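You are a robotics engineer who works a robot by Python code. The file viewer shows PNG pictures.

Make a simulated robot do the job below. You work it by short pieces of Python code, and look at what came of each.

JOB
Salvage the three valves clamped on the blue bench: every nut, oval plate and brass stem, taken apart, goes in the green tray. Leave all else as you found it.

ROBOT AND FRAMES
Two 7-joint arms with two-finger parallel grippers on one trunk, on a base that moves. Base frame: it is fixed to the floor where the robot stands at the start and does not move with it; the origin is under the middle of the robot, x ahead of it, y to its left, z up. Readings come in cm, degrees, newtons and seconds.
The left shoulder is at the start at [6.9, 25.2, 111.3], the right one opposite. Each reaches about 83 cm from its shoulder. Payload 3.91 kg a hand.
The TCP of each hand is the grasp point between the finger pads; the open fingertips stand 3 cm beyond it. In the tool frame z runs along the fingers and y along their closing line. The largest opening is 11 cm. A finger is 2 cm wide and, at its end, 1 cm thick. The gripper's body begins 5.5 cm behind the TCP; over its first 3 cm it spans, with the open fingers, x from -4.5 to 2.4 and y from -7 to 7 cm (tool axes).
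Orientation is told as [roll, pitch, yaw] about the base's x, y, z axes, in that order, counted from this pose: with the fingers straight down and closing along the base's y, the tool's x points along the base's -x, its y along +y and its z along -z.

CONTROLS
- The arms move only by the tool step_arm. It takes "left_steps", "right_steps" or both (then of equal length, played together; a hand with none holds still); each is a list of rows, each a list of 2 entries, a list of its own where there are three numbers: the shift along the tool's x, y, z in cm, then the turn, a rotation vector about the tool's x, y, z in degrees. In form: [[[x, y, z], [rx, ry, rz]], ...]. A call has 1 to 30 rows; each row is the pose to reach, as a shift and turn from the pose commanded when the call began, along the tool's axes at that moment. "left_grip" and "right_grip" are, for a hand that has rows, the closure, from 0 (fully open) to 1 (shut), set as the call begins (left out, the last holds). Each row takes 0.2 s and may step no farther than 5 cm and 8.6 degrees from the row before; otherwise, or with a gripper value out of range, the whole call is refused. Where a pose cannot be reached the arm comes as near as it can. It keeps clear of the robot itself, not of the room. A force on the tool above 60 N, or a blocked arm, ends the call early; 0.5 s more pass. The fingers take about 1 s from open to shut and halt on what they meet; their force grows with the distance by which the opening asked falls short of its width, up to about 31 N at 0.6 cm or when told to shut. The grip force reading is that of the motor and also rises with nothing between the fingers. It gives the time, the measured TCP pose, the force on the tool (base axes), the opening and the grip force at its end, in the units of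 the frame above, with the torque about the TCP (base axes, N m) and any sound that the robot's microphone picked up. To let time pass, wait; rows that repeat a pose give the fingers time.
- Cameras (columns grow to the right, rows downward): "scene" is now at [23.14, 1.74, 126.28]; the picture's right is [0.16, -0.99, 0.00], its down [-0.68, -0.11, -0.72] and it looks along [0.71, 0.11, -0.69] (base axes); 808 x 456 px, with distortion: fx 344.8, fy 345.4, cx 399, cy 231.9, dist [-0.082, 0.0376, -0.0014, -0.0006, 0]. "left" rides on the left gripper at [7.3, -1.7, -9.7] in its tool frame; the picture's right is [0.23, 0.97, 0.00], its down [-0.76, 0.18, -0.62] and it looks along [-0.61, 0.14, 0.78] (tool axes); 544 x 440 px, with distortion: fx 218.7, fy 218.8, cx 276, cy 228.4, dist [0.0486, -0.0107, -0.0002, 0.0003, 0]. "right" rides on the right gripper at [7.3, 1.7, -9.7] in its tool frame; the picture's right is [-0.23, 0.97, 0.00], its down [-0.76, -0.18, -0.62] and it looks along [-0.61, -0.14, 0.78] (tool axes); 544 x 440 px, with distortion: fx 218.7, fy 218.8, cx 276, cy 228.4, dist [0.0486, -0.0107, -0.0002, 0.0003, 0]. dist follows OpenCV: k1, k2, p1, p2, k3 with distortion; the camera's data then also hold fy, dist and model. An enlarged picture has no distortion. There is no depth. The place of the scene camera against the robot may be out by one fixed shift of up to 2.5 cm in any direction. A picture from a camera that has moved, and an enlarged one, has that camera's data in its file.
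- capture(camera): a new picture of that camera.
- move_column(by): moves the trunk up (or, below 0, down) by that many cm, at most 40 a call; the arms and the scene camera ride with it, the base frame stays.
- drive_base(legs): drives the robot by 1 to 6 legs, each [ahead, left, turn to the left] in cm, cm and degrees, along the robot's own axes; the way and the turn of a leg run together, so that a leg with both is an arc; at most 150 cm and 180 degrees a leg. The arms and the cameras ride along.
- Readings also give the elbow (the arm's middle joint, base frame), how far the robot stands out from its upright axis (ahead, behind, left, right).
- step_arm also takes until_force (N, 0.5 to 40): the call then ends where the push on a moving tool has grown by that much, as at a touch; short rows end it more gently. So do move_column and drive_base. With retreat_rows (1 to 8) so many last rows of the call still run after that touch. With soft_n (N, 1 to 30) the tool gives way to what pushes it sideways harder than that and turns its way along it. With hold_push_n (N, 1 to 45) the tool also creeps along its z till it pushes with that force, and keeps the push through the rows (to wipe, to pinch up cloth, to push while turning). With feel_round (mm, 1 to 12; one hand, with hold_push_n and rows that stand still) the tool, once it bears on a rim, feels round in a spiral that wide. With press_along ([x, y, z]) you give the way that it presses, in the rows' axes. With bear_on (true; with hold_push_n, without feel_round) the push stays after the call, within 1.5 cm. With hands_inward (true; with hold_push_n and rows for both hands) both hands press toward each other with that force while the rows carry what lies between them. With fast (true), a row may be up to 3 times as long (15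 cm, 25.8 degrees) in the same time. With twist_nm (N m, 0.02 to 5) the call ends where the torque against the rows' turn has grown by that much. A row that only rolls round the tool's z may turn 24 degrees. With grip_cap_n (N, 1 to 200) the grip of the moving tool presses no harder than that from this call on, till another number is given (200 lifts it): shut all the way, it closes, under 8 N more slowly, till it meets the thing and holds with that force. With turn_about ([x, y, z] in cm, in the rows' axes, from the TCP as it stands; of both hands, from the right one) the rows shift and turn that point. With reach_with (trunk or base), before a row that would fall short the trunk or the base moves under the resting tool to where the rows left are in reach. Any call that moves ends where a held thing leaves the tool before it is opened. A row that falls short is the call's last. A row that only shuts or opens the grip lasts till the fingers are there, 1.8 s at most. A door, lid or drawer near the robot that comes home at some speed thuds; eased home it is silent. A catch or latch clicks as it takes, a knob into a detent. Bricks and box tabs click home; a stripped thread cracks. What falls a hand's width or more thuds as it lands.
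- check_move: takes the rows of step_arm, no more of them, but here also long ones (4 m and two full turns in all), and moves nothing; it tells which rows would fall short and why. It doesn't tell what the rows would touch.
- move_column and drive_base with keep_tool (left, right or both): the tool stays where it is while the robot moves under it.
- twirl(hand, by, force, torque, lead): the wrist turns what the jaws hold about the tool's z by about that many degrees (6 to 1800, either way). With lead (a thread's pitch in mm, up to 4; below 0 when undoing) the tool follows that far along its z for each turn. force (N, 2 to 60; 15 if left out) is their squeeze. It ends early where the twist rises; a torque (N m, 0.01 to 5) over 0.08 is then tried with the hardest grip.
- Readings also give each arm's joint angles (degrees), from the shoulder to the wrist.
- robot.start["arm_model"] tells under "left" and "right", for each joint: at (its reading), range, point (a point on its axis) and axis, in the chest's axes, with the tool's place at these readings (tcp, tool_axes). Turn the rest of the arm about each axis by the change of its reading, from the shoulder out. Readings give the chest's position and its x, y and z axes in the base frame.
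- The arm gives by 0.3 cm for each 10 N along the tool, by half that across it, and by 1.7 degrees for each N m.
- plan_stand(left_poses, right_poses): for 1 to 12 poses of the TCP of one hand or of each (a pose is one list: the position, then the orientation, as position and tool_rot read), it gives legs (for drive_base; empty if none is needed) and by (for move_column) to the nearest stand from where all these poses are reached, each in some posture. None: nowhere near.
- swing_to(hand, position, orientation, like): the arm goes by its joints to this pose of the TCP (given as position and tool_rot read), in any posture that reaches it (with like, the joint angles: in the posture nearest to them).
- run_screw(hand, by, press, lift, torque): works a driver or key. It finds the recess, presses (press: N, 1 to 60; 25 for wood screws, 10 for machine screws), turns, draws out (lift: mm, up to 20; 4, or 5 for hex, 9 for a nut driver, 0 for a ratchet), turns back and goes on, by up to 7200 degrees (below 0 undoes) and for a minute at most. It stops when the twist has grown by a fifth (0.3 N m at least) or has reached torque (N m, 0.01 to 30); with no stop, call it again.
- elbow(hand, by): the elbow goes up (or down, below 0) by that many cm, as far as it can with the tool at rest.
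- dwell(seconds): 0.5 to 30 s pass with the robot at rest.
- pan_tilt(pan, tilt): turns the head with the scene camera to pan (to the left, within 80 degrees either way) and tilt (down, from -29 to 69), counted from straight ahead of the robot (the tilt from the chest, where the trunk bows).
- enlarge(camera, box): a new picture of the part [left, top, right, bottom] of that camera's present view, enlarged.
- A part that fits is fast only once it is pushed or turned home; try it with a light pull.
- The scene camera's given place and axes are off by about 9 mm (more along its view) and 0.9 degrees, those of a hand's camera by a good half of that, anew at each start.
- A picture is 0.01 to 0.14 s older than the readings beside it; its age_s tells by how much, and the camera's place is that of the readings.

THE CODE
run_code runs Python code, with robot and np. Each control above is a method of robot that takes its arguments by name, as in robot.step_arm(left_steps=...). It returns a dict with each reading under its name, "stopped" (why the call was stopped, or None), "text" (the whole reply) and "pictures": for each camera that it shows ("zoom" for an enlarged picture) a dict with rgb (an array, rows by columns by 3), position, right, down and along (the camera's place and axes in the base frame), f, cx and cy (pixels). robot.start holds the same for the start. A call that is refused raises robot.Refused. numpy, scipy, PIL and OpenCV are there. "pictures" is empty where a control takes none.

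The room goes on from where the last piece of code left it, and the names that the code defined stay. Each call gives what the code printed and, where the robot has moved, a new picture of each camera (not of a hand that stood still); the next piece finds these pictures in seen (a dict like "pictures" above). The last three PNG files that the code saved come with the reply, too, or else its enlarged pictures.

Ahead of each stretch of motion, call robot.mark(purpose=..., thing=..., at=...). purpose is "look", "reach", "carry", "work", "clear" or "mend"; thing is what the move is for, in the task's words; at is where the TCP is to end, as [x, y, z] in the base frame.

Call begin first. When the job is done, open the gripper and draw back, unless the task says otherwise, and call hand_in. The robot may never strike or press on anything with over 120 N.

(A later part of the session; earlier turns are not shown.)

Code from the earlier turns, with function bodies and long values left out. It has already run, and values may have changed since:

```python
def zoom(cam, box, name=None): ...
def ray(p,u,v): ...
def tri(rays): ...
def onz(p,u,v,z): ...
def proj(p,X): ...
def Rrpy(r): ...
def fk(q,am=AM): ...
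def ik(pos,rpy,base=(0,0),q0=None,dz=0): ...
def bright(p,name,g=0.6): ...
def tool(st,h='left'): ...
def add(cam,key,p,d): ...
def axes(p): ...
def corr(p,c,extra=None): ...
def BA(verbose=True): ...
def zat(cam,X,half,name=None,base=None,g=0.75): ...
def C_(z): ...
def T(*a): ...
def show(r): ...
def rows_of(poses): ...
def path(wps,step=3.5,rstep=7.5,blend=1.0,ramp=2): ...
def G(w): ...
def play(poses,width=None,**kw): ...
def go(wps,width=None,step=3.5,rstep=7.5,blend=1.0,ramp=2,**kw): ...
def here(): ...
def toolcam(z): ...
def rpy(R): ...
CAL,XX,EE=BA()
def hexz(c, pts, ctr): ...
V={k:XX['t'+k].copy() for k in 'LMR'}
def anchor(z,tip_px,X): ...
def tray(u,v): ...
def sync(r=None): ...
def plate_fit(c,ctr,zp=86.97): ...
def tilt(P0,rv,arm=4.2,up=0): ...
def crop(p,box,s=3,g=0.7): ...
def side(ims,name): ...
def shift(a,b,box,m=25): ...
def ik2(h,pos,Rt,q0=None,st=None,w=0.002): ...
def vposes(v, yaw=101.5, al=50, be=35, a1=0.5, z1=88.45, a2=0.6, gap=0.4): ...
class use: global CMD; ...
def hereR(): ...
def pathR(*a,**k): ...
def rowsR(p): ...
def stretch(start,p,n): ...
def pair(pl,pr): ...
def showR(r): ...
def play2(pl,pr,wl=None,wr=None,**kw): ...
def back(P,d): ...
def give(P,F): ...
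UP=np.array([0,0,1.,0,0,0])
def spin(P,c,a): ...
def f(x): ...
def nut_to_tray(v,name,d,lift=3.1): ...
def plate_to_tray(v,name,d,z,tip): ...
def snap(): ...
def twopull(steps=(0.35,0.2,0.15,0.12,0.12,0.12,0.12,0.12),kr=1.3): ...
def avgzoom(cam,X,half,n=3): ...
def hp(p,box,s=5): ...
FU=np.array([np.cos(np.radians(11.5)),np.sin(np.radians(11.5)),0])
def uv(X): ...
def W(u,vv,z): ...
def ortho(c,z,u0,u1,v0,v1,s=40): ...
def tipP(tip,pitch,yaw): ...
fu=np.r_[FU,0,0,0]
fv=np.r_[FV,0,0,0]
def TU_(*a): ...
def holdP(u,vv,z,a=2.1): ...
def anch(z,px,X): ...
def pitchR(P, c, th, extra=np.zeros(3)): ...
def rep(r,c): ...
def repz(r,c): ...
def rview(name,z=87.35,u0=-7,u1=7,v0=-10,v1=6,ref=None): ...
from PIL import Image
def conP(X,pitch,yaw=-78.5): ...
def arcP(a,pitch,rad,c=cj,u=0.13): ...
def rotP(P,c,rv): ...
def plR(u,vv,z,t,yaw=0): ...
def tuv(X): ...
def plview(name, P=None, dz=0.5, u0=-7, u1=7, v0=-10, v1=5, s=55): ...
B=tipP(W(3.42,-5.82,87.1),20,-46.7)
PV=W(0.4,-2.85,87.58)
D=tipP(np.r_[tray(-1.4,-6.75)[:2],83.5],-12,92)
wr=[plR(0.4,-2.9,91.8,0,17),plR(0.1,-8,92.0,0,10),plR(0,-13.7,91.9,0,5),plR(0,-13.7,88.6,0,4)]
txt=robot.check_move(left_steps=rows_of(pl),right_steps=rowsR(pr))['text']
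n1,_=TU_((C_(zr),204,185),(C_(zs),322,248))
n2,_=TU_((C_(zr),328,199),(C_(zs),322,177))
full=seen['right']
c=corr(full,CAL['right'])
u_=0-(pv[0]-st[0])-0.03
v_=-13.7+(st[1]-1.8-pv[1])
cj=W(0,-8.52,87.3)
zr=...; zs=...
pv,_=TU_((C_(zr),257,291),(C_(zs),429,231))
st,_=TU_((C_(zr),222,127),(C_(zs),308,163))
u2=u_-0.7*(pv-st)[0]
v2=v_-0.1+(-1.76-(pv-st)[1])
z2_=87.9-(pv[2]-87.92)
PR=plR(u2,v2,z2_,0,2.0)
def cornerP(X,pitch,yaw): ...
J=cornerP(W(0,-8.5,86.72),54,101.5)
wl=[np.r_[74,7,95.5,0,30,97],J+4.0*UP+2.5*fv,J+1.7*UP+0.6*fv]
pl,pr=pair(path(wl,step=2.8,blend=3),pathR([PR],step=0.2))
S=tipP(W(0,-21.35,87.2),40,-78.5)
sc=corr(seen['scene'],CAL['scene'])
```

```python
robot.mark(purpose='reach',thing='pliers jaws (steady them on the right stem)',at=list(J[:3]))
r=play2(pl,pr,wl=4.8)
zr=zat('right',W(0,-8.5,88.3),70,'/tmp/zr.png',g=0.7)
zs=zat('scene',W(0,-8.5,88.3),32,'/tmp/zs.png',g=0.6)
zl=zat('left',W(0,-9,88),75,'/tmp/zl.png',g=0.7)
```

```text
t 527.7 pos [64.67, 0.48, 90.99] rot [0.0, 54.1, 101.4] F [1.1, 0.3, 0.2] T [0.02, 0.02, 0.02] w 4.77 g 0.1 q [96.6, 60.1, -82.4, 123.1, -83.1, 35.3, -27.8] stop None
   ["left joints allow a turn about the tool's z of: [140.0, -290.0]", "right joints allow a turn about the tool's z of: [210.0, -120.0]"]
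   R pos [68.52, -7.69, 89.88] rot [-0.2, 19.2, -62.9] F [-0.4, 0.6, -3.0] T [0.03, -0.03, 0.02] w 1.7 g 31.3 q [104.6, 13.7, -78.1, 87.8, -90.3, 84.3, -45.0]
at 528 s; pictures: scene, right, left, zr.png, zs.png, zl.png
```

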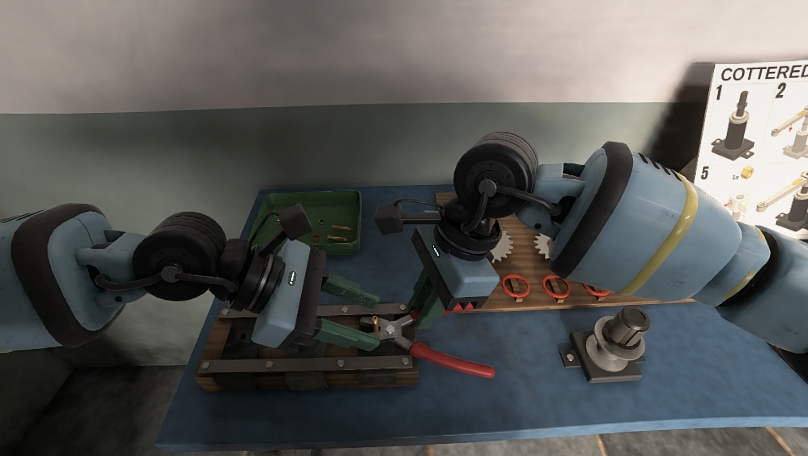

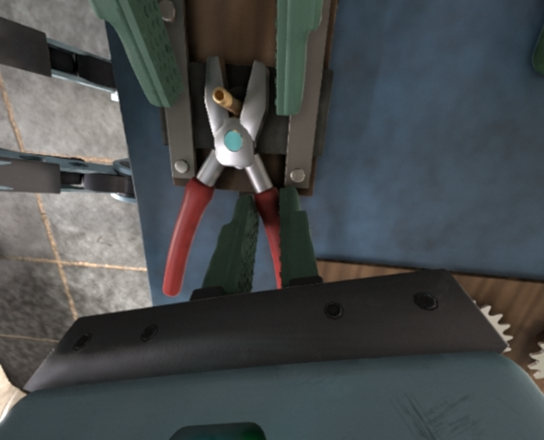

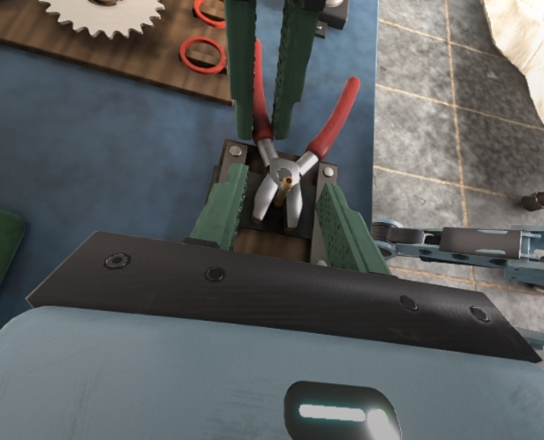

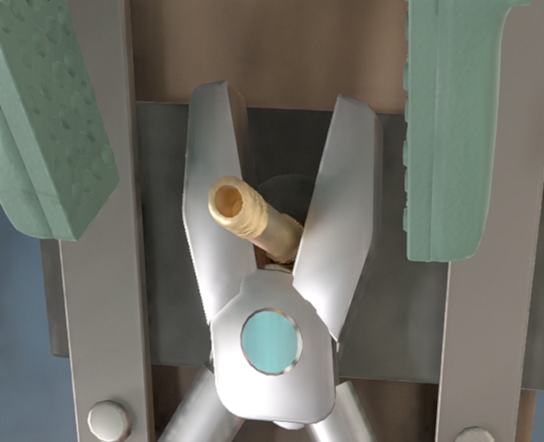

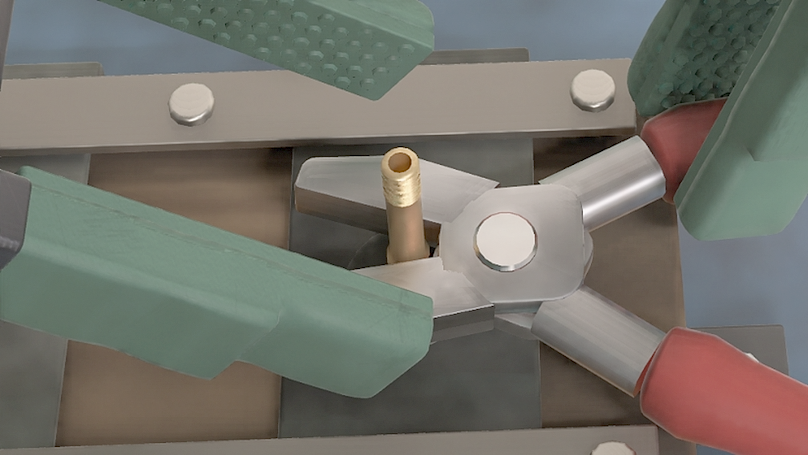

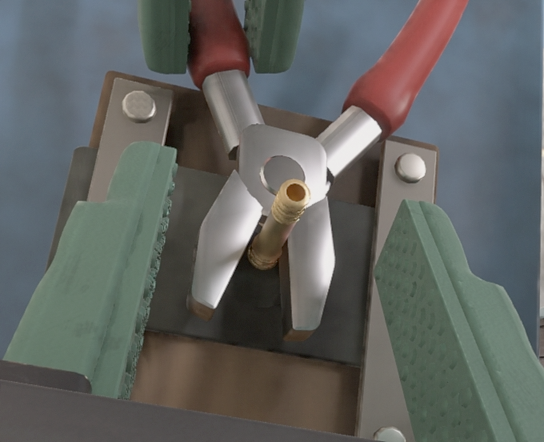

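```python
a,e1=TU_((C_(zr),77,240),(C_(zs),432,297));b,e2=TU_((C_(zr),408,260),(C_(zs),434,47));st,e3=TU_((C_(zr),228,200),(C_(zs),399,161));pv,e4=TU_((C_(zr),272,342),(C_(zs),505,239))
ex=uv(here()[:3]+Rrpy(here()[3:])@[1,0,3]);print(a,b,(a+b)/2,ex,st,pv,pv-st)
err=(a+b)/2-ex-(st-uv(V['R']));print(err)
J2=J-err[0]*fu-min(err[2],0.0)*UP
if np.abs(err).max()<0.5:
    r=go([J2],step=0.7,ramp=1,until_force=5)
    if not r['stopped']:
        robot.mark(purpose='work',thing='pliers jaws (steady them on the right stem)',at=list(J2[:3]))
        r=play2([J2]*2,None,wl=0)
zs=zat('scene',W(0,-13,88),50,'/tmp/zs.png',g=0.6)
zl=zat('left',W(0,-10,88),75,'/tmp/zl.png',g=0.7)
Image.fromarray(ortho(C_(zs),87.4,-8,8,-25,-5,45)).save('/tmp/sv.png')
```

```text
[-2.43 -9.14 90.01] [ 2.45 -9.17 90.12] [ 0.01 -9.16 90.06] [-0.   -9.08 90.04] [-0.04 -8.59 90.35] [ -0.11 -10.34  87.87] [-0.06 -1.75 -2.49]
[ 0.06 -0.01 -0.07]
t 528.9 pos [64.57, -0.19, 89.35] rot [0.0, 54.1, 101.3] F [0.3, 0.0, 0.1] T [-0.01, 0.01, 0.0] w 4.77 g 0.1 q [96.2, 58.7, -84.9, 122.0, -84.9, 33.1, -27.8] stop None
   ["left joints allow a turn about the tool's z of: [140.0, -200.0]"]
t 529.7 pos [64.57, -0.17, 89.37] rot [0.0, 54.1, 101.7] F [-1.0, 0.0, -0.1] T [0.02, 0.01, 0.15] w 3.05 g 30.9 q [96.3, 58.8, -85.0, 122.1, -85.2, 33.0, -27.3] stop None
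   ["left joints allow a turn about the tool's z of: [140.0, -200.0]"]
   R pos [68.74, -7.9, 89.77] rot [-0.3, 19.1, -63.3] F [0.5, -1.2, -2.2] T [-0.03, -0.03, -0.12] w 1.7 g 31.0 q [104.6, 13.7, -78.1, 87.8, -90.2, 84.4, -44.8]
at 530 s; pictures: scene, left, zs.png, zl.png, sv.png
```

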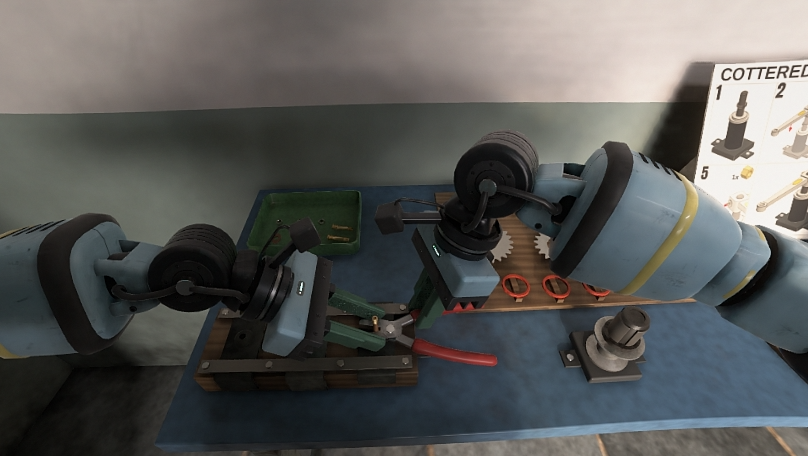

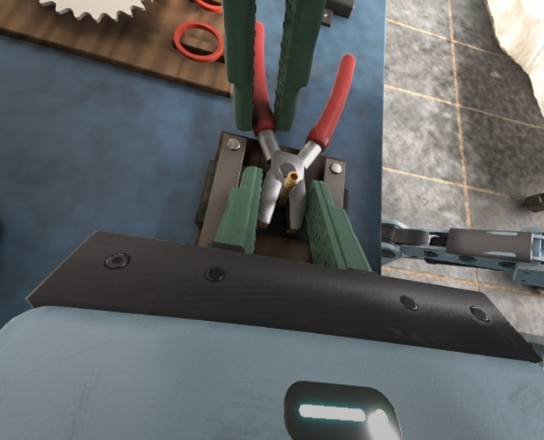

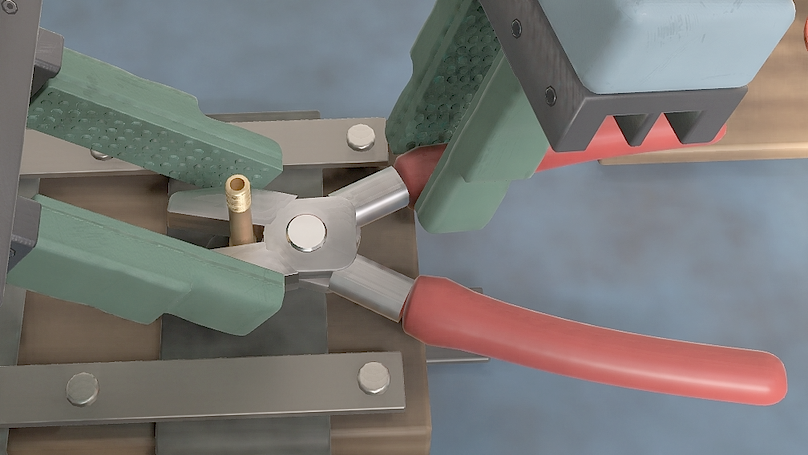

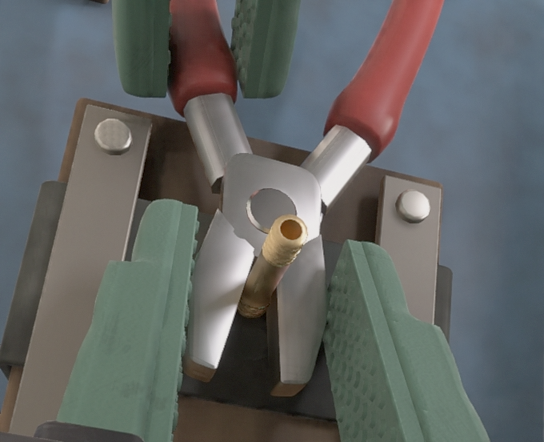

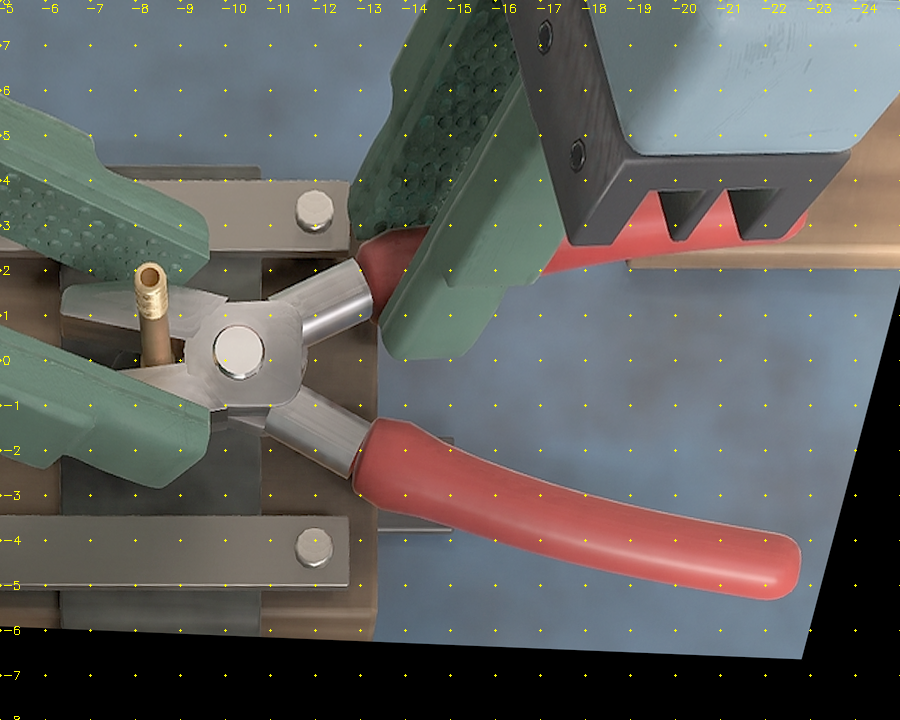

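```python
S=tipP(W(-0.3,-21.2,87.2),32,-78.5)
robot.mark(purpose='reach',thing='pliers handles',at=list(S[:3]))
h=hereR()
r=play2(None,[h,h],wr=2.6)
r=play2(None,pathR([h+2.4*UP],step=2.0,ramp=1))
r=play2(None,pathR([S+2.2*UP],step=1.8,rstep=4,ramp=1),wr=11)
rview('/tmp/rv.png',v0=-25.5,v1=-7.5)
zs=zat('scene',W(0,-15,88),50,'/tmp/zs.png',g=0.6)
zl=zat('left',W(0,-13,88),100,'/tmp/zl.png',g=0.7)
```

```text
t 530.5 pos [64.59, -0.21, 89.38] rot [0.0, 53.9, 101.5] F [-0.4, -1.3, 0.4] T [0.07, 0.12, 0.01] w 3.01 g 31.0 q [96.3, 58.6, -84.9, 121.9, -84.9, 33.3, -27.7] stop None
   ["right joints allow a turn about the tool's z of: [210.0, -120.0]"]
   R pos [68.58, -7.59, 89.9] rot [-0.3, 19.1, -63.3] F [0.0, -0.4, -0.6] T [0.02, 0.01, 0.01] w 2.58 g 0.0 q [104.7, 13.6, -78.1, 87.8, -90.2, 84.4, -44.7]
t 531.4 pos [64.59, -0.23, 89.39] rot [0.2, 54.1, 101.5] F [-0.3, -1.0, 1.8] T [0.02, 0.04, -0.02] w 3.04 g 30.8 q [96.3, 58.6, -84.9, 121.9, -84.8, 33.3, -27.8] stop None
   ["right joints allow a turn about the tool's z of: [210.0, -120.0]"]
   R pos [68.49, -7.74, 92.37] rot [-0.3, 19.1, -63.3] F [-0.2, 0.3, 0.4] T [0.02, -0.05, 0.0] w 2.58 g 0.1 q [106.7, 13.6, -76.7, 88.4, -88.5, 86.3, -43.6]
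t 533.3 pos [64.74, -0.28, 89.46] rot [0.2, 54.1, 101.5] F [0.6, -3.9, 1.1] T [-0.05, 0.02, -0.01] w 3.01 g 31.2 q [96.3, 58.6, -84.9, 121.9, -84.8, 33.2, -27.8] stop None
   ["right joints allow a turn about the tool's z of: [210.0, -130.0]"]
   R pos [67.76, -16.01, 92.04] rot [0.5, 31.7, -78.5] F [0.4, 0.4, -1.3] T [0.01, -0.03, 0.01] w 10.99 g 0.0 q [97.9, 33.5, -69.6, 104.5, -86.8, 75.9, -35.4]
at 533 s; pictures: scene, right, rv.png, zs.png, zl.png
```

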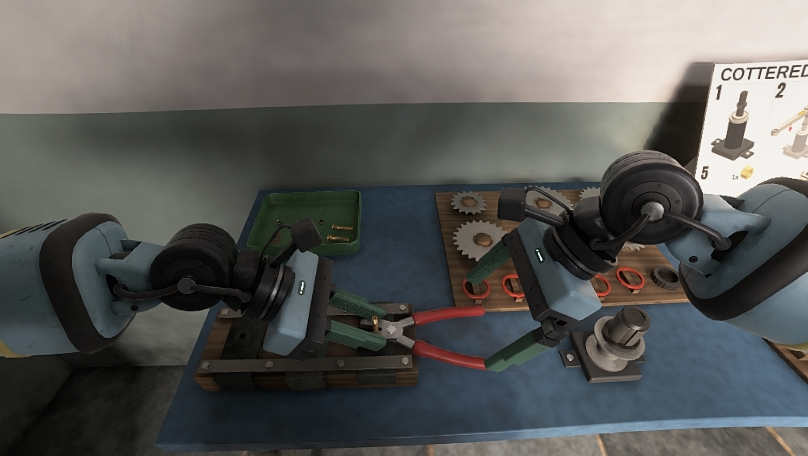

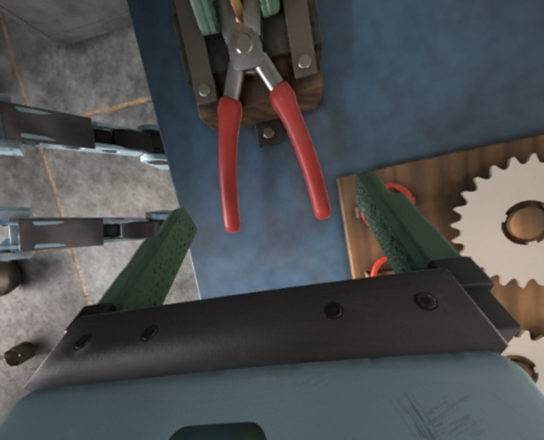

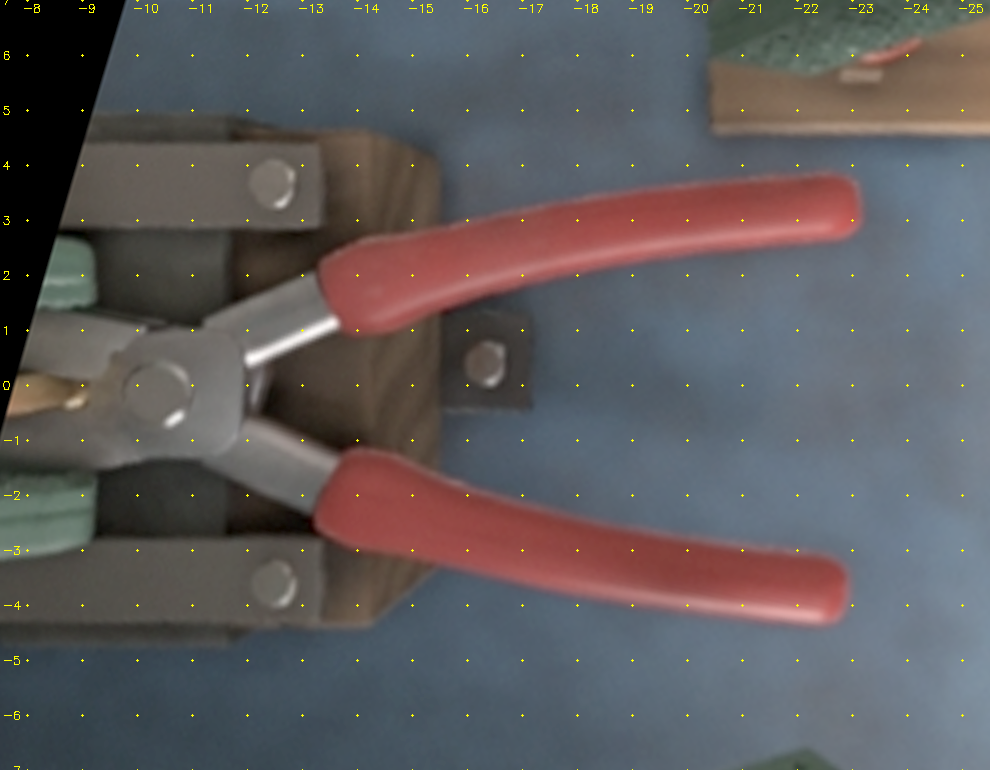

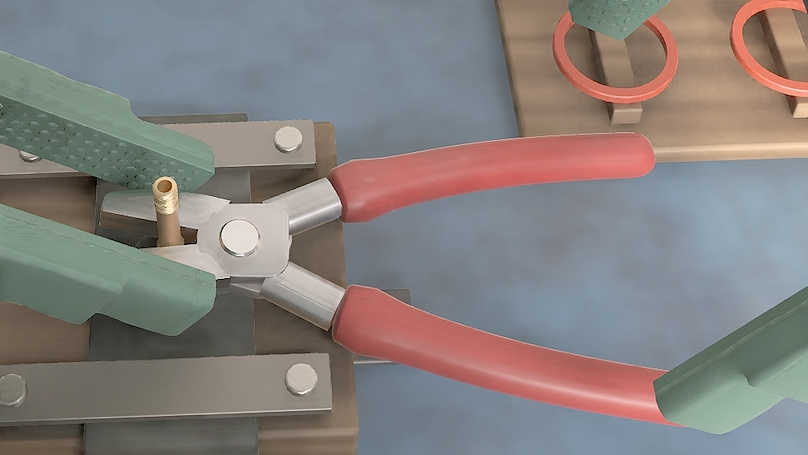

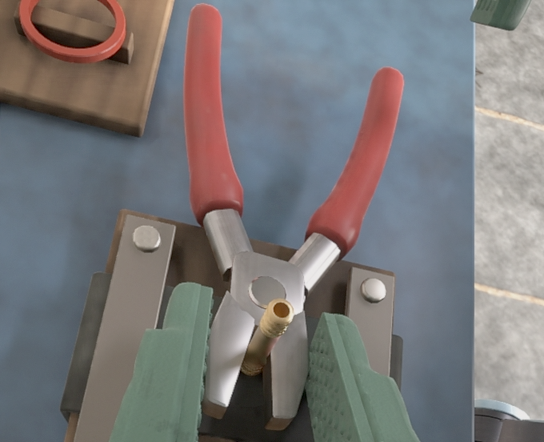

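```python
c=corr(seen['right'],CAL['right'])
print('far end',TU_((c,322,211),(C_(zs),633,155),(C_(zl),205,21)))
print('near end',TU_((c,232,225),(C_(zl),388,84)))
print('ring near edge top',TU_((C_(zs),555,45),(C_(zl),65,55)),'rivet',TU_((C_(zs),239,236),(c,243,43)))
print('finger far lower corner',uv(hereR()[:3]+Rrpy(hereR()[3:])@[-1,5.5,3]),uv(hereR()[:3]+Rrpy(hereR()[3:])@[-1,-5.5,3]),proj(C_(zs),hereR()[:3]+Rrpy(hereR()[3:])@[-1,5.5,3]))
```

```text
far end (array([  3.34, -22.65,  85.95]), array([0.03, 0.07, 0.05]))
near end (array([ -4.33, -22.46,  85.76]), array([0.08, 0.08]))
ring near edge top (array([  8.76, -21.33,  84.22]), array([0.12, 0.12])) rivet (array([ -0.1 , -10.49,  87.69]), array([0.06, 0.06]))
finger far lower corner [  5.2  -22.05  88.87] [ -5.8  -22.05  88.87] [616.98  46.62]
at 533 s; pictures: none, as the robot has not moved
```

```python
S=tipP(W(-0.42,-21.25,87.25),32,-78.5);S0=pitchR(S,cj,-6)
robot.mark(purpose='reach',thing='pliers handles',at=list(S0[:3]))
r=play2(None,pathR([S0],step=1.2,rstep=3,ramp=1),until_force=5)
if not r['stopped']:
    robot.mark(purpose='work',thing='lever the right brass stem loose with the pliers',at=list(pitchR(S,cj,21)[:3]))
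    r=play2(None,[S0]*3,wr=0);rep(r,cj)
    if 7.5<r['right_width']<9.6:
        r=play2([J2]*2,None,wl=4.3)
        r=play2(None,[pitchR(S,cj,t) for t in [-4.5,-1.5,2,5.5,9,12.5,16,18.5,20.5,21.5]]);rep(r,cj)
zl=zat('left',W(0,-8.8,87.8),55,'/tmp/zl.png')
zs=zat('scene',W(0,-10,87.8),28,'/tmp/zs.png')
```

```text
t 535.1 pos [64.75, -0.32, 89.46] rot [0.1, 54.2, 101.5] F [1.5, -3.8, -0.5] T [-0.04, 0.07, -0.04] w 3.0 g 31.0 q [96.2, 58.5, -84.9, 121.9, -84.8, 33.1, -27.8] stop None
   ["right joints allow a turn about the tool's z of: [210.0, -130.0]"]
   R pos [67.51, -16.27, 88.39] rot [0.1, 38.1, -78.6] F [-0.9, 0.3, 0.7] T [-0.01, 0.01, 0.01] w 10.99 g 0.1 q [91.2, 35.4, -68.7, 103.2, -85.9, 69.7, -42.0]
t 536.6 pos [64.71, -0.27, 89.44] rot [0.2, 54.2, 101.6] F [0.4, -3.3, 1.1] T [-0.1, 0.07, 0.04] w 2.88 g 31.3 q [96.2, 58.5, -84.9, 121.9, -84.7, 33.1, -27.8] stop None
   ["right joints allow a turn about the tool's z of: [210.0, -130.0]"]
   R pos [67.57, -16.44, 88.3] rot [-0.1, 37.8, -78.5] F [-0.7, -4.1, 0.3] T [-0.16, -0.01, 0.09] w 8.21 g 29.6 q [91.3, 35.5, -68.7, 103.1, -85.9, 70.1, -42.1]
      Fuvz [-1.5  -3.88  0.3 ] M about jaws -0.16
t 537.8 pos [64.72, -0.23, 89.43] rot [0.4, 54.2, 101.8] F [0.1, 0.2, -0.3] T [0.01, 0.01, -0.03] w 4.32 g 0.0 q [96.2, 58.5, -84.8, 121.8, -84.6, 33.1, -27.9] stop None
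   ["left joints allow a turn about the tool's z of: [140.0, -200.0]"]
   R pos [67.53, -16.55, 88.29] rot [-0.3, 37.7, -78.8] F [-0.1, -6.0, -0.8] T [-0.16, 0.08, 0.05] w 8.17 g 28.9 q [91.3, 35.5, -68.7, 103.0, -85.8, 70.3, -42.1]
t 540.4 pos [64.7, -0.28, 89.44] rot [0.4, 54.2, 101.8] F [0.3, 0.6, -1.0] T [0.02, -0.01, -0.01] w 4.32 g 0.0 q [96.2, 58.5, -84.8, 121.8, -84.6, 33.1, -27.8] stop None
   ["right joints allow a turn about the tool's z of: [190.0, -140.0]", 'heard: pop']
   R pos [67.23, -14.53, 94.98] rot [-0.1, 9.7, -78.7] F [1.2, -8.7, 2.6] T [-0.2, 0.03, 0.08] w 7.97 g 28.0 q [110.1, 22.5, -76.3, 101.8, -91.6, 92.9, -23.2]
      Fuvz [-0.56 -8.76  2.6 ] M about jaws 0.15
at 541 s; pictures: scene, right, left, zl.png, zs.png
```

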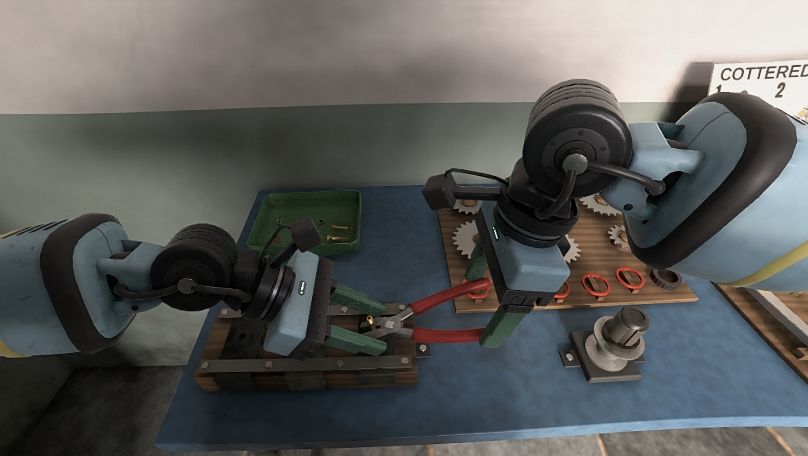

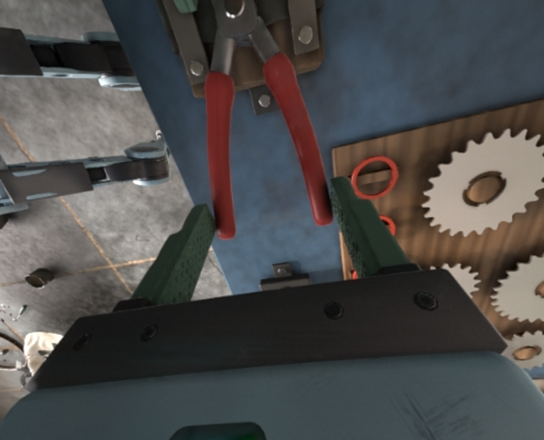

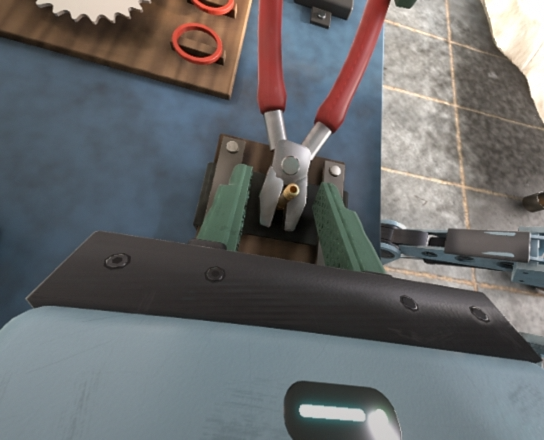

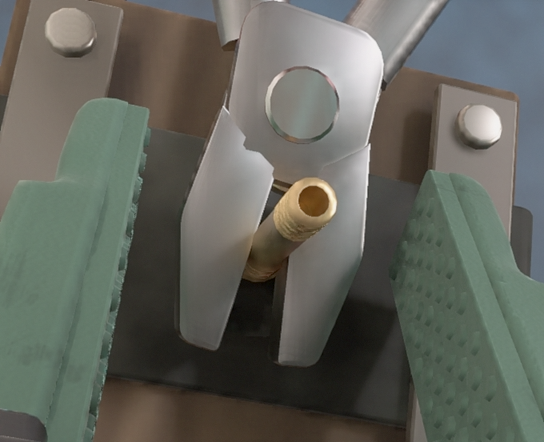

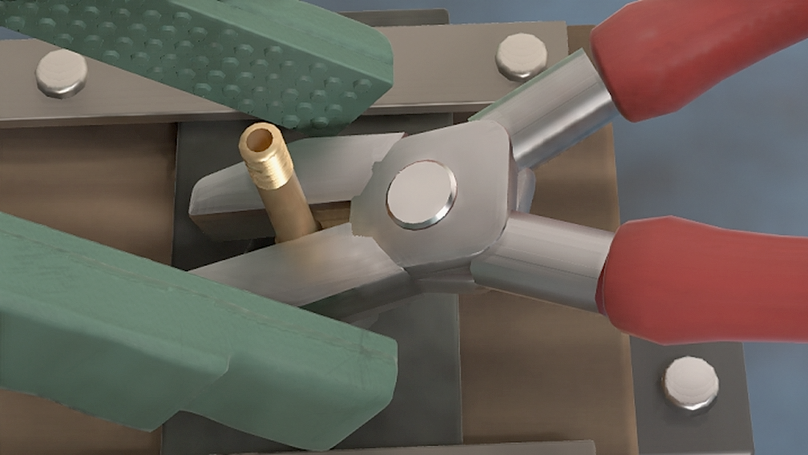

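```python
ct=Rrpy(S[3:]).T@(W(-0.42,-22.45,87.3)-S[:3]);print(ct)
h=hereR();X0=h[:3]+Rrpy(h[3:])@ct
rad=np.linalg.norm(X0-cj);a0=np.degrees(np.arcsin((X0[2]-cj[2])/rad));print(rad,a0)
ks=[0.08,0.24,0.44,0.64,0.82,0.94,1.0]
ps=[arcP(a0+(-5.0-a0)*k,10.5+20*k,rad+0.4*k,c=cj,u=-0.42) for k in ks]
robot.mark(purpose='carry',thing='pliers with the loose right stem, down on the block',at=list(ps[-1][:3]))
J3=J2-0.3*fv-0.08*fu
pl,pr=pair([J3],ps)
r=play2(pl,pr);rep(r,cj)
robot.mark(purpose='work',thing='pliers jaws (steady them for the regrip)',at=list(J3[:3]))
r=play2([J3]*2,None,wl=0)
if 2.6<r['left_width']<3.3:
    r=play2(None,[ps[-1]]*2,wr=9.6)
zl=zat('left',W(0,-13,88),100,'/tmp/zl.png',g=0.7)
zs=zat('scene',W(0,-13,88),40,'/tmp/zs.png',g=0.6)
rview('/tmp/rv.png',z=86.8,v0=-25.5,v1=-7.5)
```

```text
[-0.99  0.    2.32]
13.93633021996824 21.489748787534555
t 542.9 pos [64.64, -0.46, 89.47] rot [0.4, 54.2, 101.8] F [0.0, 0.3, -0.3] T [0.0, 0.02, 0.02] w 4.32 g 0.1 q [96.2, 58.3, -84.9, 122.1, -85.3, 33.0, -27.0] stop None
   ["left joints allow a turn about the tool's z of: [140.0, -200.0]", "right joints allow a turn about the tool's z of: [210.0, -130.0]"]
   R pos [67.57, -16.52, 88.56] rot [0.2, 30.3, -78.5] F [1.6, -2.9, -1.3] T [-0.02, 0.01, -0.11] w 7.79 g 28.3 q [94.8, 33.7, -71.1, 103.9, -90.2, 74.7, -36.9]
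      Fuvz [ 0.99 -3.16 -1.3 ] M about jaws 0.21
t 543.7 pos [64.53, -0.39, 89.44] rot [0.3, 54.3, 101.8] F [1.3, 3.1, 0.1] T [0.02, -0.08, 0.01] w 2.83 g 30.5 q [96.2, 58.4, -84.9, 122.0, -85.3, 33.0, -27.1] stop None
   ["left joints allow a turn about the tool's z of: [140.0, -200.0]"]
   R pos [67.58, -16.55, 88.54] rot [0.1, 30.3, -78.5] F [0.6, -5.5, -1.4] T [-0.14, -0.03, 0.03] w 7.7 g 26.4 q [94.8, 33.7, -71.1, 103.9, -90.2, 74.8, -37.0]
t 544.9 pos [64.67, -0.5, 89.32] rot [0.1, 54.2, 101.6] F [3.4, -1.4, 0.9] T [0.07, -0.03, 0.03] w 2.87 g 30.5 q [96.3, 58.2, -85.0, 122.1, -86.0, 33.1, -26.4] stop None
   ["right joints allow a turn about the tool's z of: [210.0, -130.0]"]
   R pos [67.67, -16.44, 88.55] rot [0.1, 30.3, -78.4] F [0.6, 0.8, 1.0] T [-0.01, -0.02, -0.03] w 9.59 g 0.1 q [94.8, 33.6, -71.1, 103.7, -90.2, 74.8, -37.0]
at 545 s; pictures: scene, right, left, zl.png, zs.png, rv.png
```

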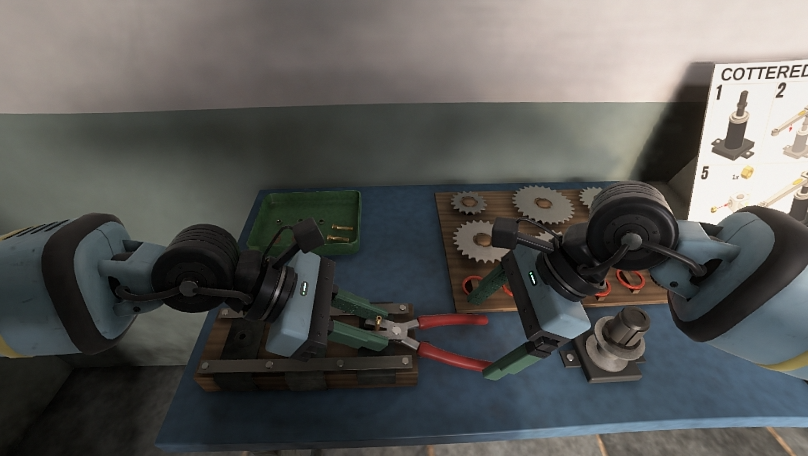

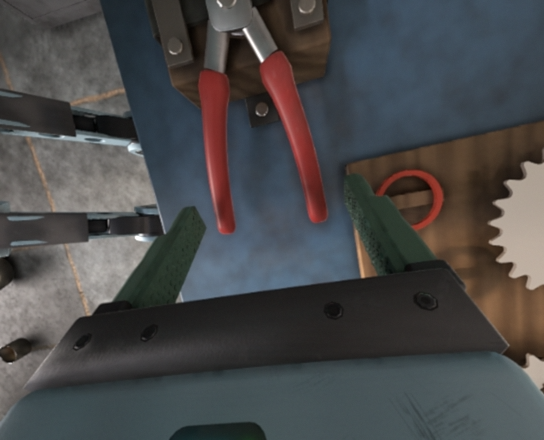

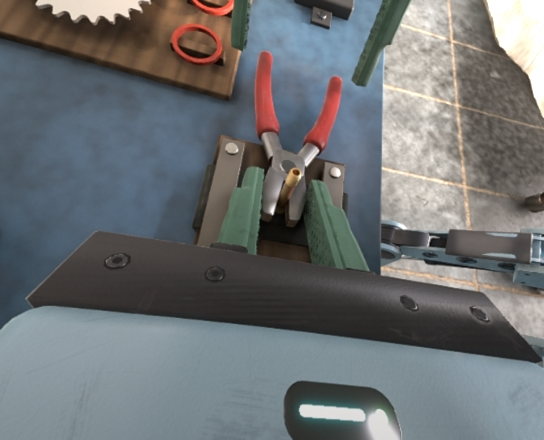

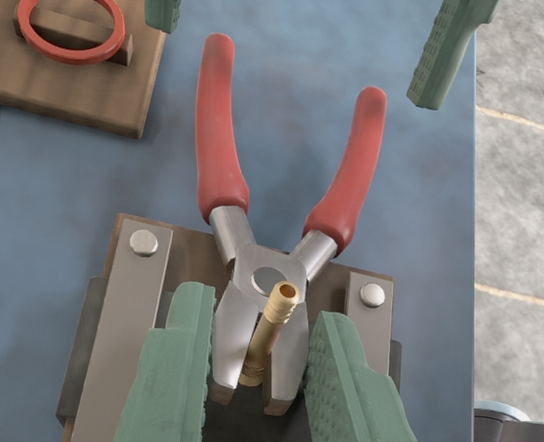

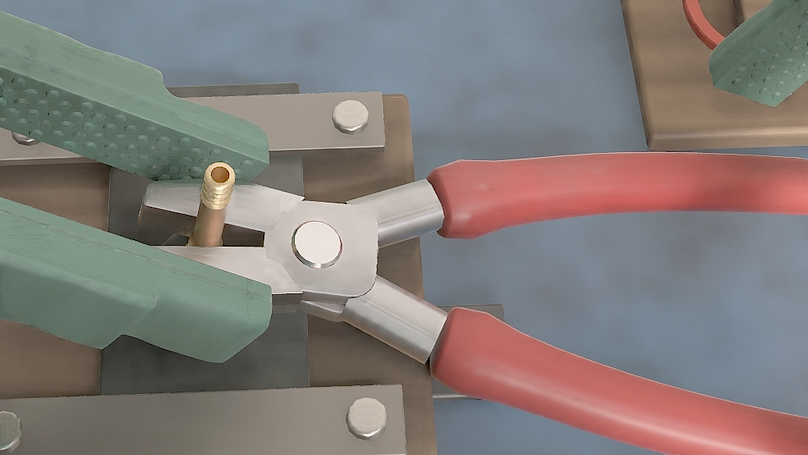

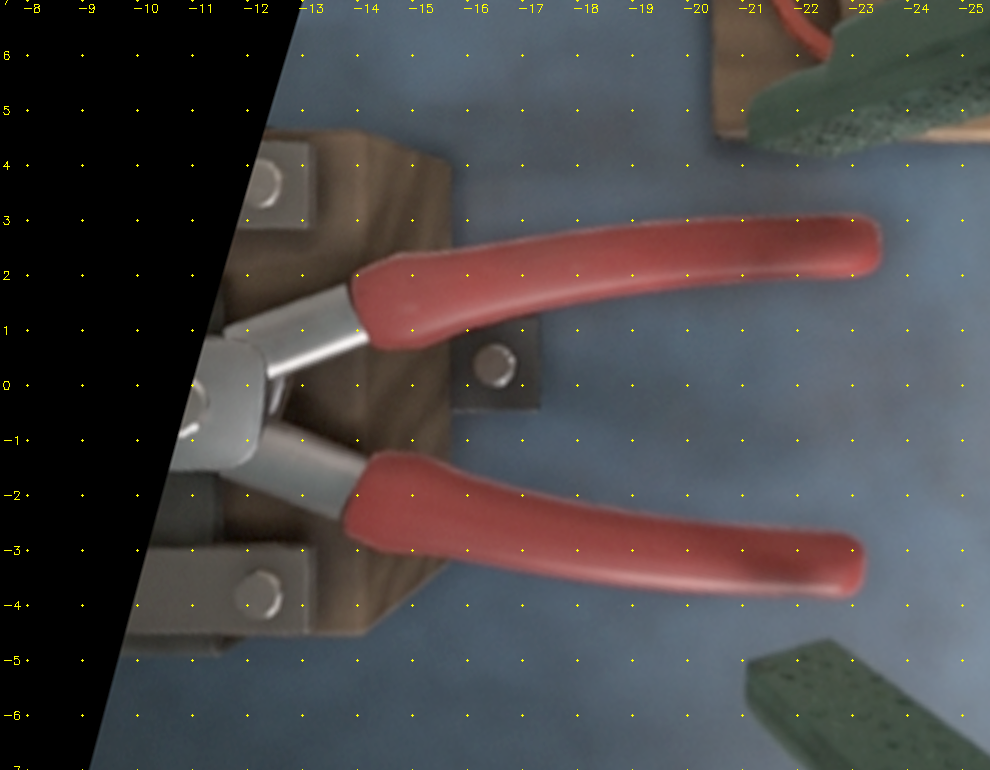

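```python
c=corr(seen['right'],CAL['right'])
print('rivet',TU_((C_(zs),316,243),(C_(zl),269,282)))
print('far sleeve front top',TU_((C_(zs),437,200),(C_(zl),228,207),(c,270,54)),'near',TU_((C_(zs),441,332),(C_(zl),322,234),(c,213,70)))
print('ends',TU_((C_(zl),219,47),(c,317,213)),TU_((C_(zl),372,100),(c,225,226)))
print('stem tip',TU_((C_(zs),220,174),(C_(zl),287,291)))
Image.fromarray(ortho(C_(zs),86.3,-5,5,-20,-7,70)).save('/tmp/sv.png')
Image.fromarray(ortho(c,86.3,-5,5,-20,-7,70)).save('/tmp/rv.png')
```

```text
rivet (array([ -0.2 , -11.04,  87.63]), array([0.03, 0.03]))
far sleeve front top (array([  1.35, -13.92,  86.78]), array([0.01, 0.03, 0.04])) near (array([ -1.95, -13.8 ,  86.7 ]), array([0.05, 0.02, 0.04]))
ends (array([  2.67, -23.15,  84.68]), array([0.04, 0.04])) (array([ -4.19, -22.89,  84.51]), array([0.01, 0.01]))
stem tip (array([-0.18, -9.05, 90.55]), array([0.01, 0.01]))
at 545 s; pictures: sv.png, rv.png
```

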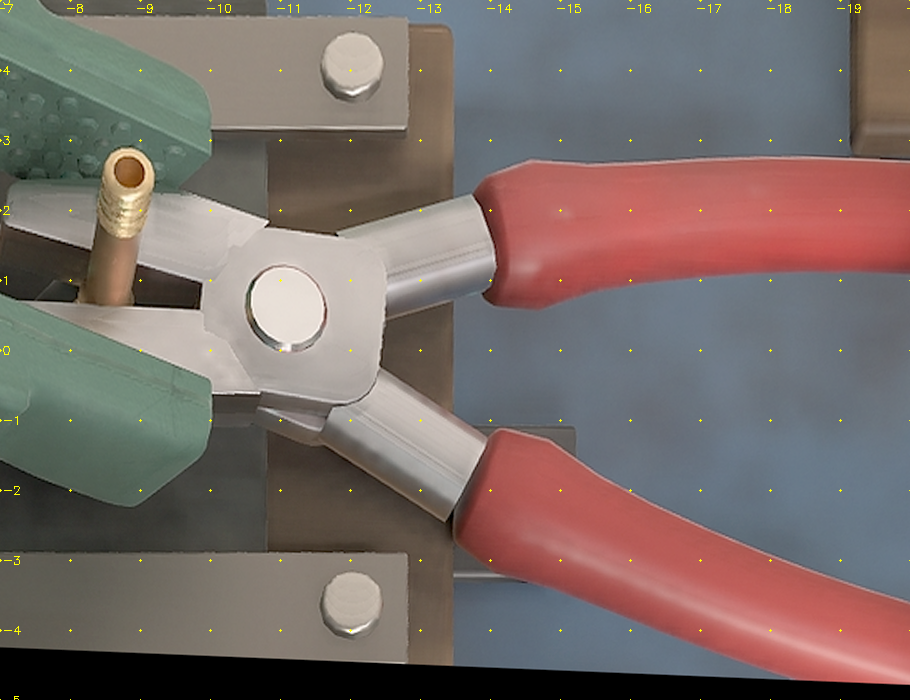

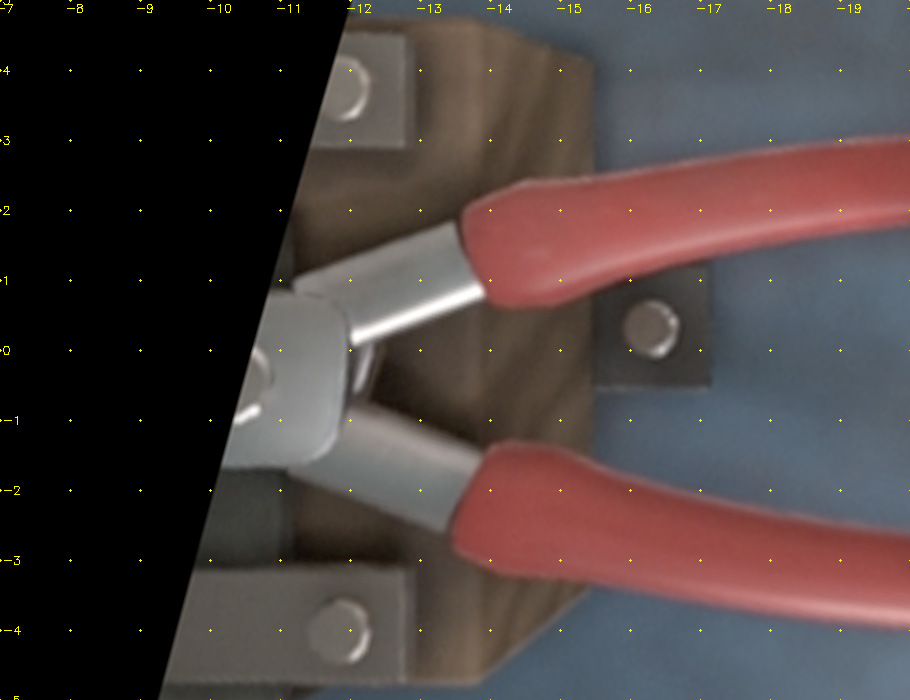

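```python
B=rotP(tipP(W(1.72,-14.85,86.0),20,-67),W(1.72,-14.85,86.0),12*FU);print(B)
robot.mark(purpose='reach',thing='pliers (far handle at the balance point)',at=list(B[:3]))
h=hereR()
r=play2(None,pathR([h+2.2*UP+0.5*fv],step=2.0,ramp=1))
r=play2(None,pathR([B+2.5*UP-1.5*fv,B+2.0*UP-0.3*fv],step=1.6,rstep=4,ramp=1),wr=2.7)
zr=zat('right',W(1.0,-14.5,86.6),70,'/tmp/zr.png',g=0.7)
zl=zat('left',W(1.0,-14.8,87.4),55,'/tmp/zl.png',g=0.7)
```

```text
[ 68.56  -9.29  88.55   2.79  31.74 -65.77]
t 546.5 pos [64.66, -0.5, 89.28] rot [0.1, 54.2, 101.7] F [3.8, -2.1, -0.1] T [0.03, -0.08, 0.13] w 2.87 g 30.5 q [96.3, 58.2, -85.0, 122.1, -86.1, 33.0, -26.3] stop None
   ["right joints allow a turn about the tool's z of: [200.0, -130.0]"]
   R pos [67.4, -15.72, 90.79] rot [0.1, 30.2, -78.5] F [-0.4, -0.1, 0.7] T [0.06, -0.06, 0.01] w 9.59 g 0.0 q [96.9, 32.7, -70.1, 104.8, -89.0, 76.6, -34.5]
t 548.1 pos [64.64, -0.51, 89.26] rot [0.0, 54.0, 101.8] F [3.1, -2.9, 0.2] T [0.03, -0.04, 0.11] w 2.88 g 30.9 q [96.3, 58.2, -85.1, 122.1, -86.2, 33.0, -26.2] stop None
   ["right joints allow a turn about the tool's z of: [220.0, -120.0]"]
   R pos [68.69, -9.6, 90.51] rot [3.0, 31.9, -65.9] F [-0.4, -0.5, -0.4] T [0.01, -0.01, -0.02] w 2.73 g 0.1 q [98.0, 21.4, -71.1, 93.5, -87.7, 77.5, -46.5]
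at 548 s; pictures: scene, right, zr.png, zl.png
```

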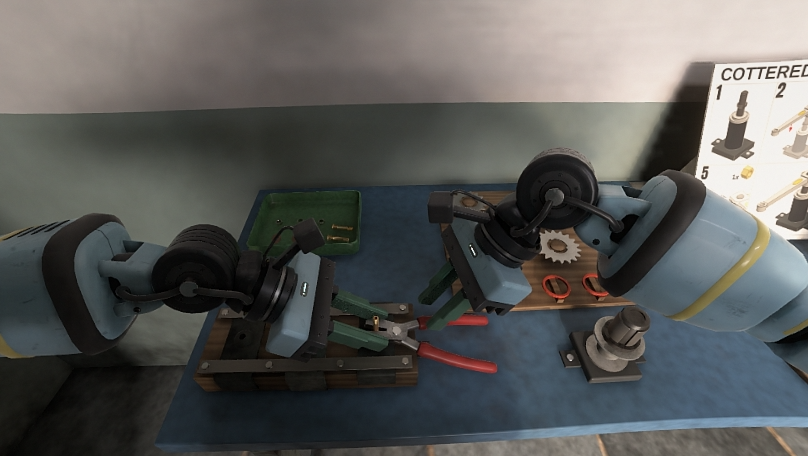

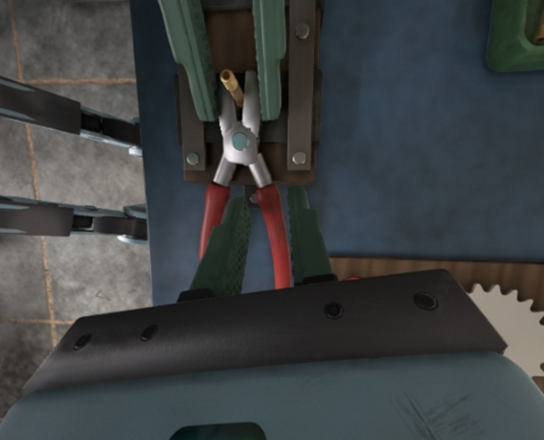

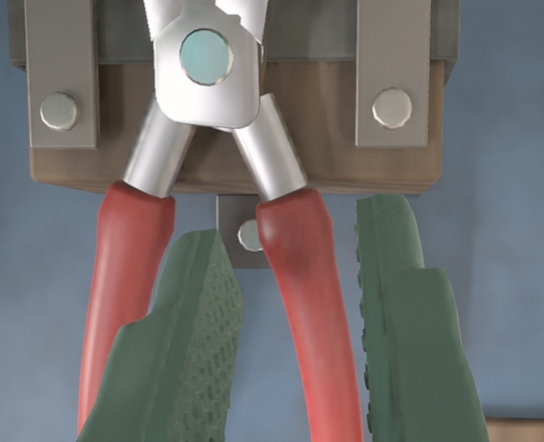

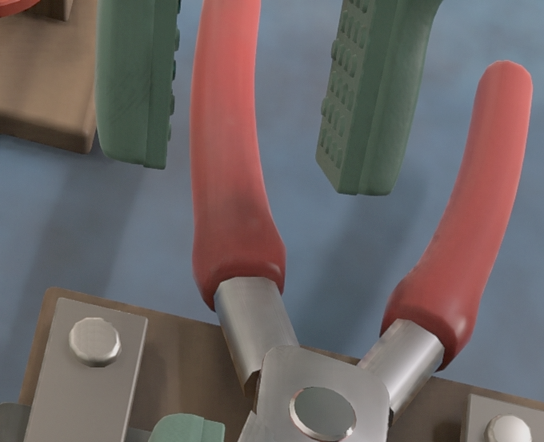

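```python
a,e=TU_((C_(zl),338,192),(C_(zr),217,231));b,e2=TU_((C_(zl),165,168),(C_(zr),358,200));ex=uv(hereR()[:3]+Rrpy(hereR()[3:])@[1,0,3]);print(a,b,(a+b)/2-ex)
fs,_=TU_((C_(zl),245,278),(C_(zr),286,194));print(fs)
err=(a+b)/2-ex
B2=B+np.r_[(fs[0]-1.35-err[0])*FU,0,0,0];print(B2-B)
if np.abs(B2-B).max()<0.35:
    r=play2(None,pathR([B2],step=1.0,ramp=1),until_force=4)
    if not r['stopped']:
        r=play2(None,[B2,B2],wr=0)
        if 1.5<r['right_width']<1.9:
            robot.mark(purpose='reach',thing='right brass stem',at=list(vposes(V['R'],88,al=50,a1=0.8,z1=90.05)[0][:3]))
            r=play2([J3]*2,None,wl=3.9)
            PT=vposes(W(-0.15,-8.7,90.5),86,al=50,a1=0.8,z1=90.05)[0]
            r=go([J3+1.6*UP,PT],step=1.0,rstep=4,blend=0.6,ramp=1)
zr=zat('right',W(0,-10,88.3),65,'/tmp/zr.png',g=0.7)
zl=zat('left',W(0,-9.5,88.8),55,'/tmp/zl.png',g=0.7)
zs=zat('scene',W(0,-10,88.5),30,'/tmp/zs.png',g=0.6)
```

```text
[  0.08 -14.82  88.28] [  2.95 -14.21  88.5 ] [-0.02 -0.2  -0.14]
[  1.31 -13.96  86.73]
[-0.02 -0.    0.    0.    0.    0.  ]
t 549.4 pos [64.64, -0.52, 89.25] rot [0.0, 54.0, 101.8] F [3.4, -3.4, -0.3] T [0.08, -0.05, 0.1] w 2.87 g 30.9 q [96.3, 58.2, -85.1, 122.1, -86.3, 33.0, -26.2] stop None
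   ["right joints allow a turn about the tool's z of: [220.0, -120.0]"]
   R pos [68.61, -9.26, 88.58] rot [3.0, 32.0, -65.9] F [0.0, -0.5, 0.1] T [0.02, -0.02, -0.01] w 2.73 g 0.0 q [96.3, 21.1, -72.0, 92.9, -89.1, 76.0, -47.4]
t 550.1 pos [64.66, -0.51, 89.25] rot [0.1, 54.0, 101.9] F [3.4, -2.8, -0.2] T [-0.01, -0.01, 0.13] w 2.87 g 31.2 q [96.4, 58.2, -85.1, 122.2, -86.6, 32.9, -25.8] stop None
   ["right joints allow a turn about the tool's z of: [220.0, -120.0]"]
   R pos [68.58, -9.3, 88.56] rot [2.9, 31.9, -65.8] F [-1.5, 0.0, 0.5] T [0.0, -0.02, 0.02] w 1.68 g 31.2 q [96.3, 21.1, -72.0, 92.8, -89.0, 76.1, -47.6]
t 551.3 pos [64.66, -0.5, 89.23] rot [0.1, 54.0, 102.0] F [0.2, -0.2, 0.2] T [0.02, -0.01, 0.01] w 3.86 g 0.1 q [96.3, 58.1, -85.1, 122.1, -86.7, 32.9, -25.7] stop None
   ["left joints allow a turn about the tool's z of: [140.0, -200.0]"]
   R pos [68.61, -9.48, 88.52] rot [3.0, 31.8, -65.7] F [0.3, -1.8, 0.0] T [-0.04, 0.0, 0.11] w 1.68 g 30.4 q [96.3, 21.1, -72.1, 92.7, -89.0, 76.1, -47.7]
t 553.0 pos [65.11, -0.08, 91.25] rot [0.5, 50.2, 86.3] F [1.5, 0.1, 0.1] T [-0.02, -0.02, -0.02] w 3.86 g 0.0 q [98.3, 54.1, -79.8, 113.8, -68.0, 50.3, -48.3] stop None
   ["left joints allow a turn about the tool's z of: [130.0, -270.0]"]
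at 553 s; pictures: scene, right, left, zr.png, zl.png, zs.png
```

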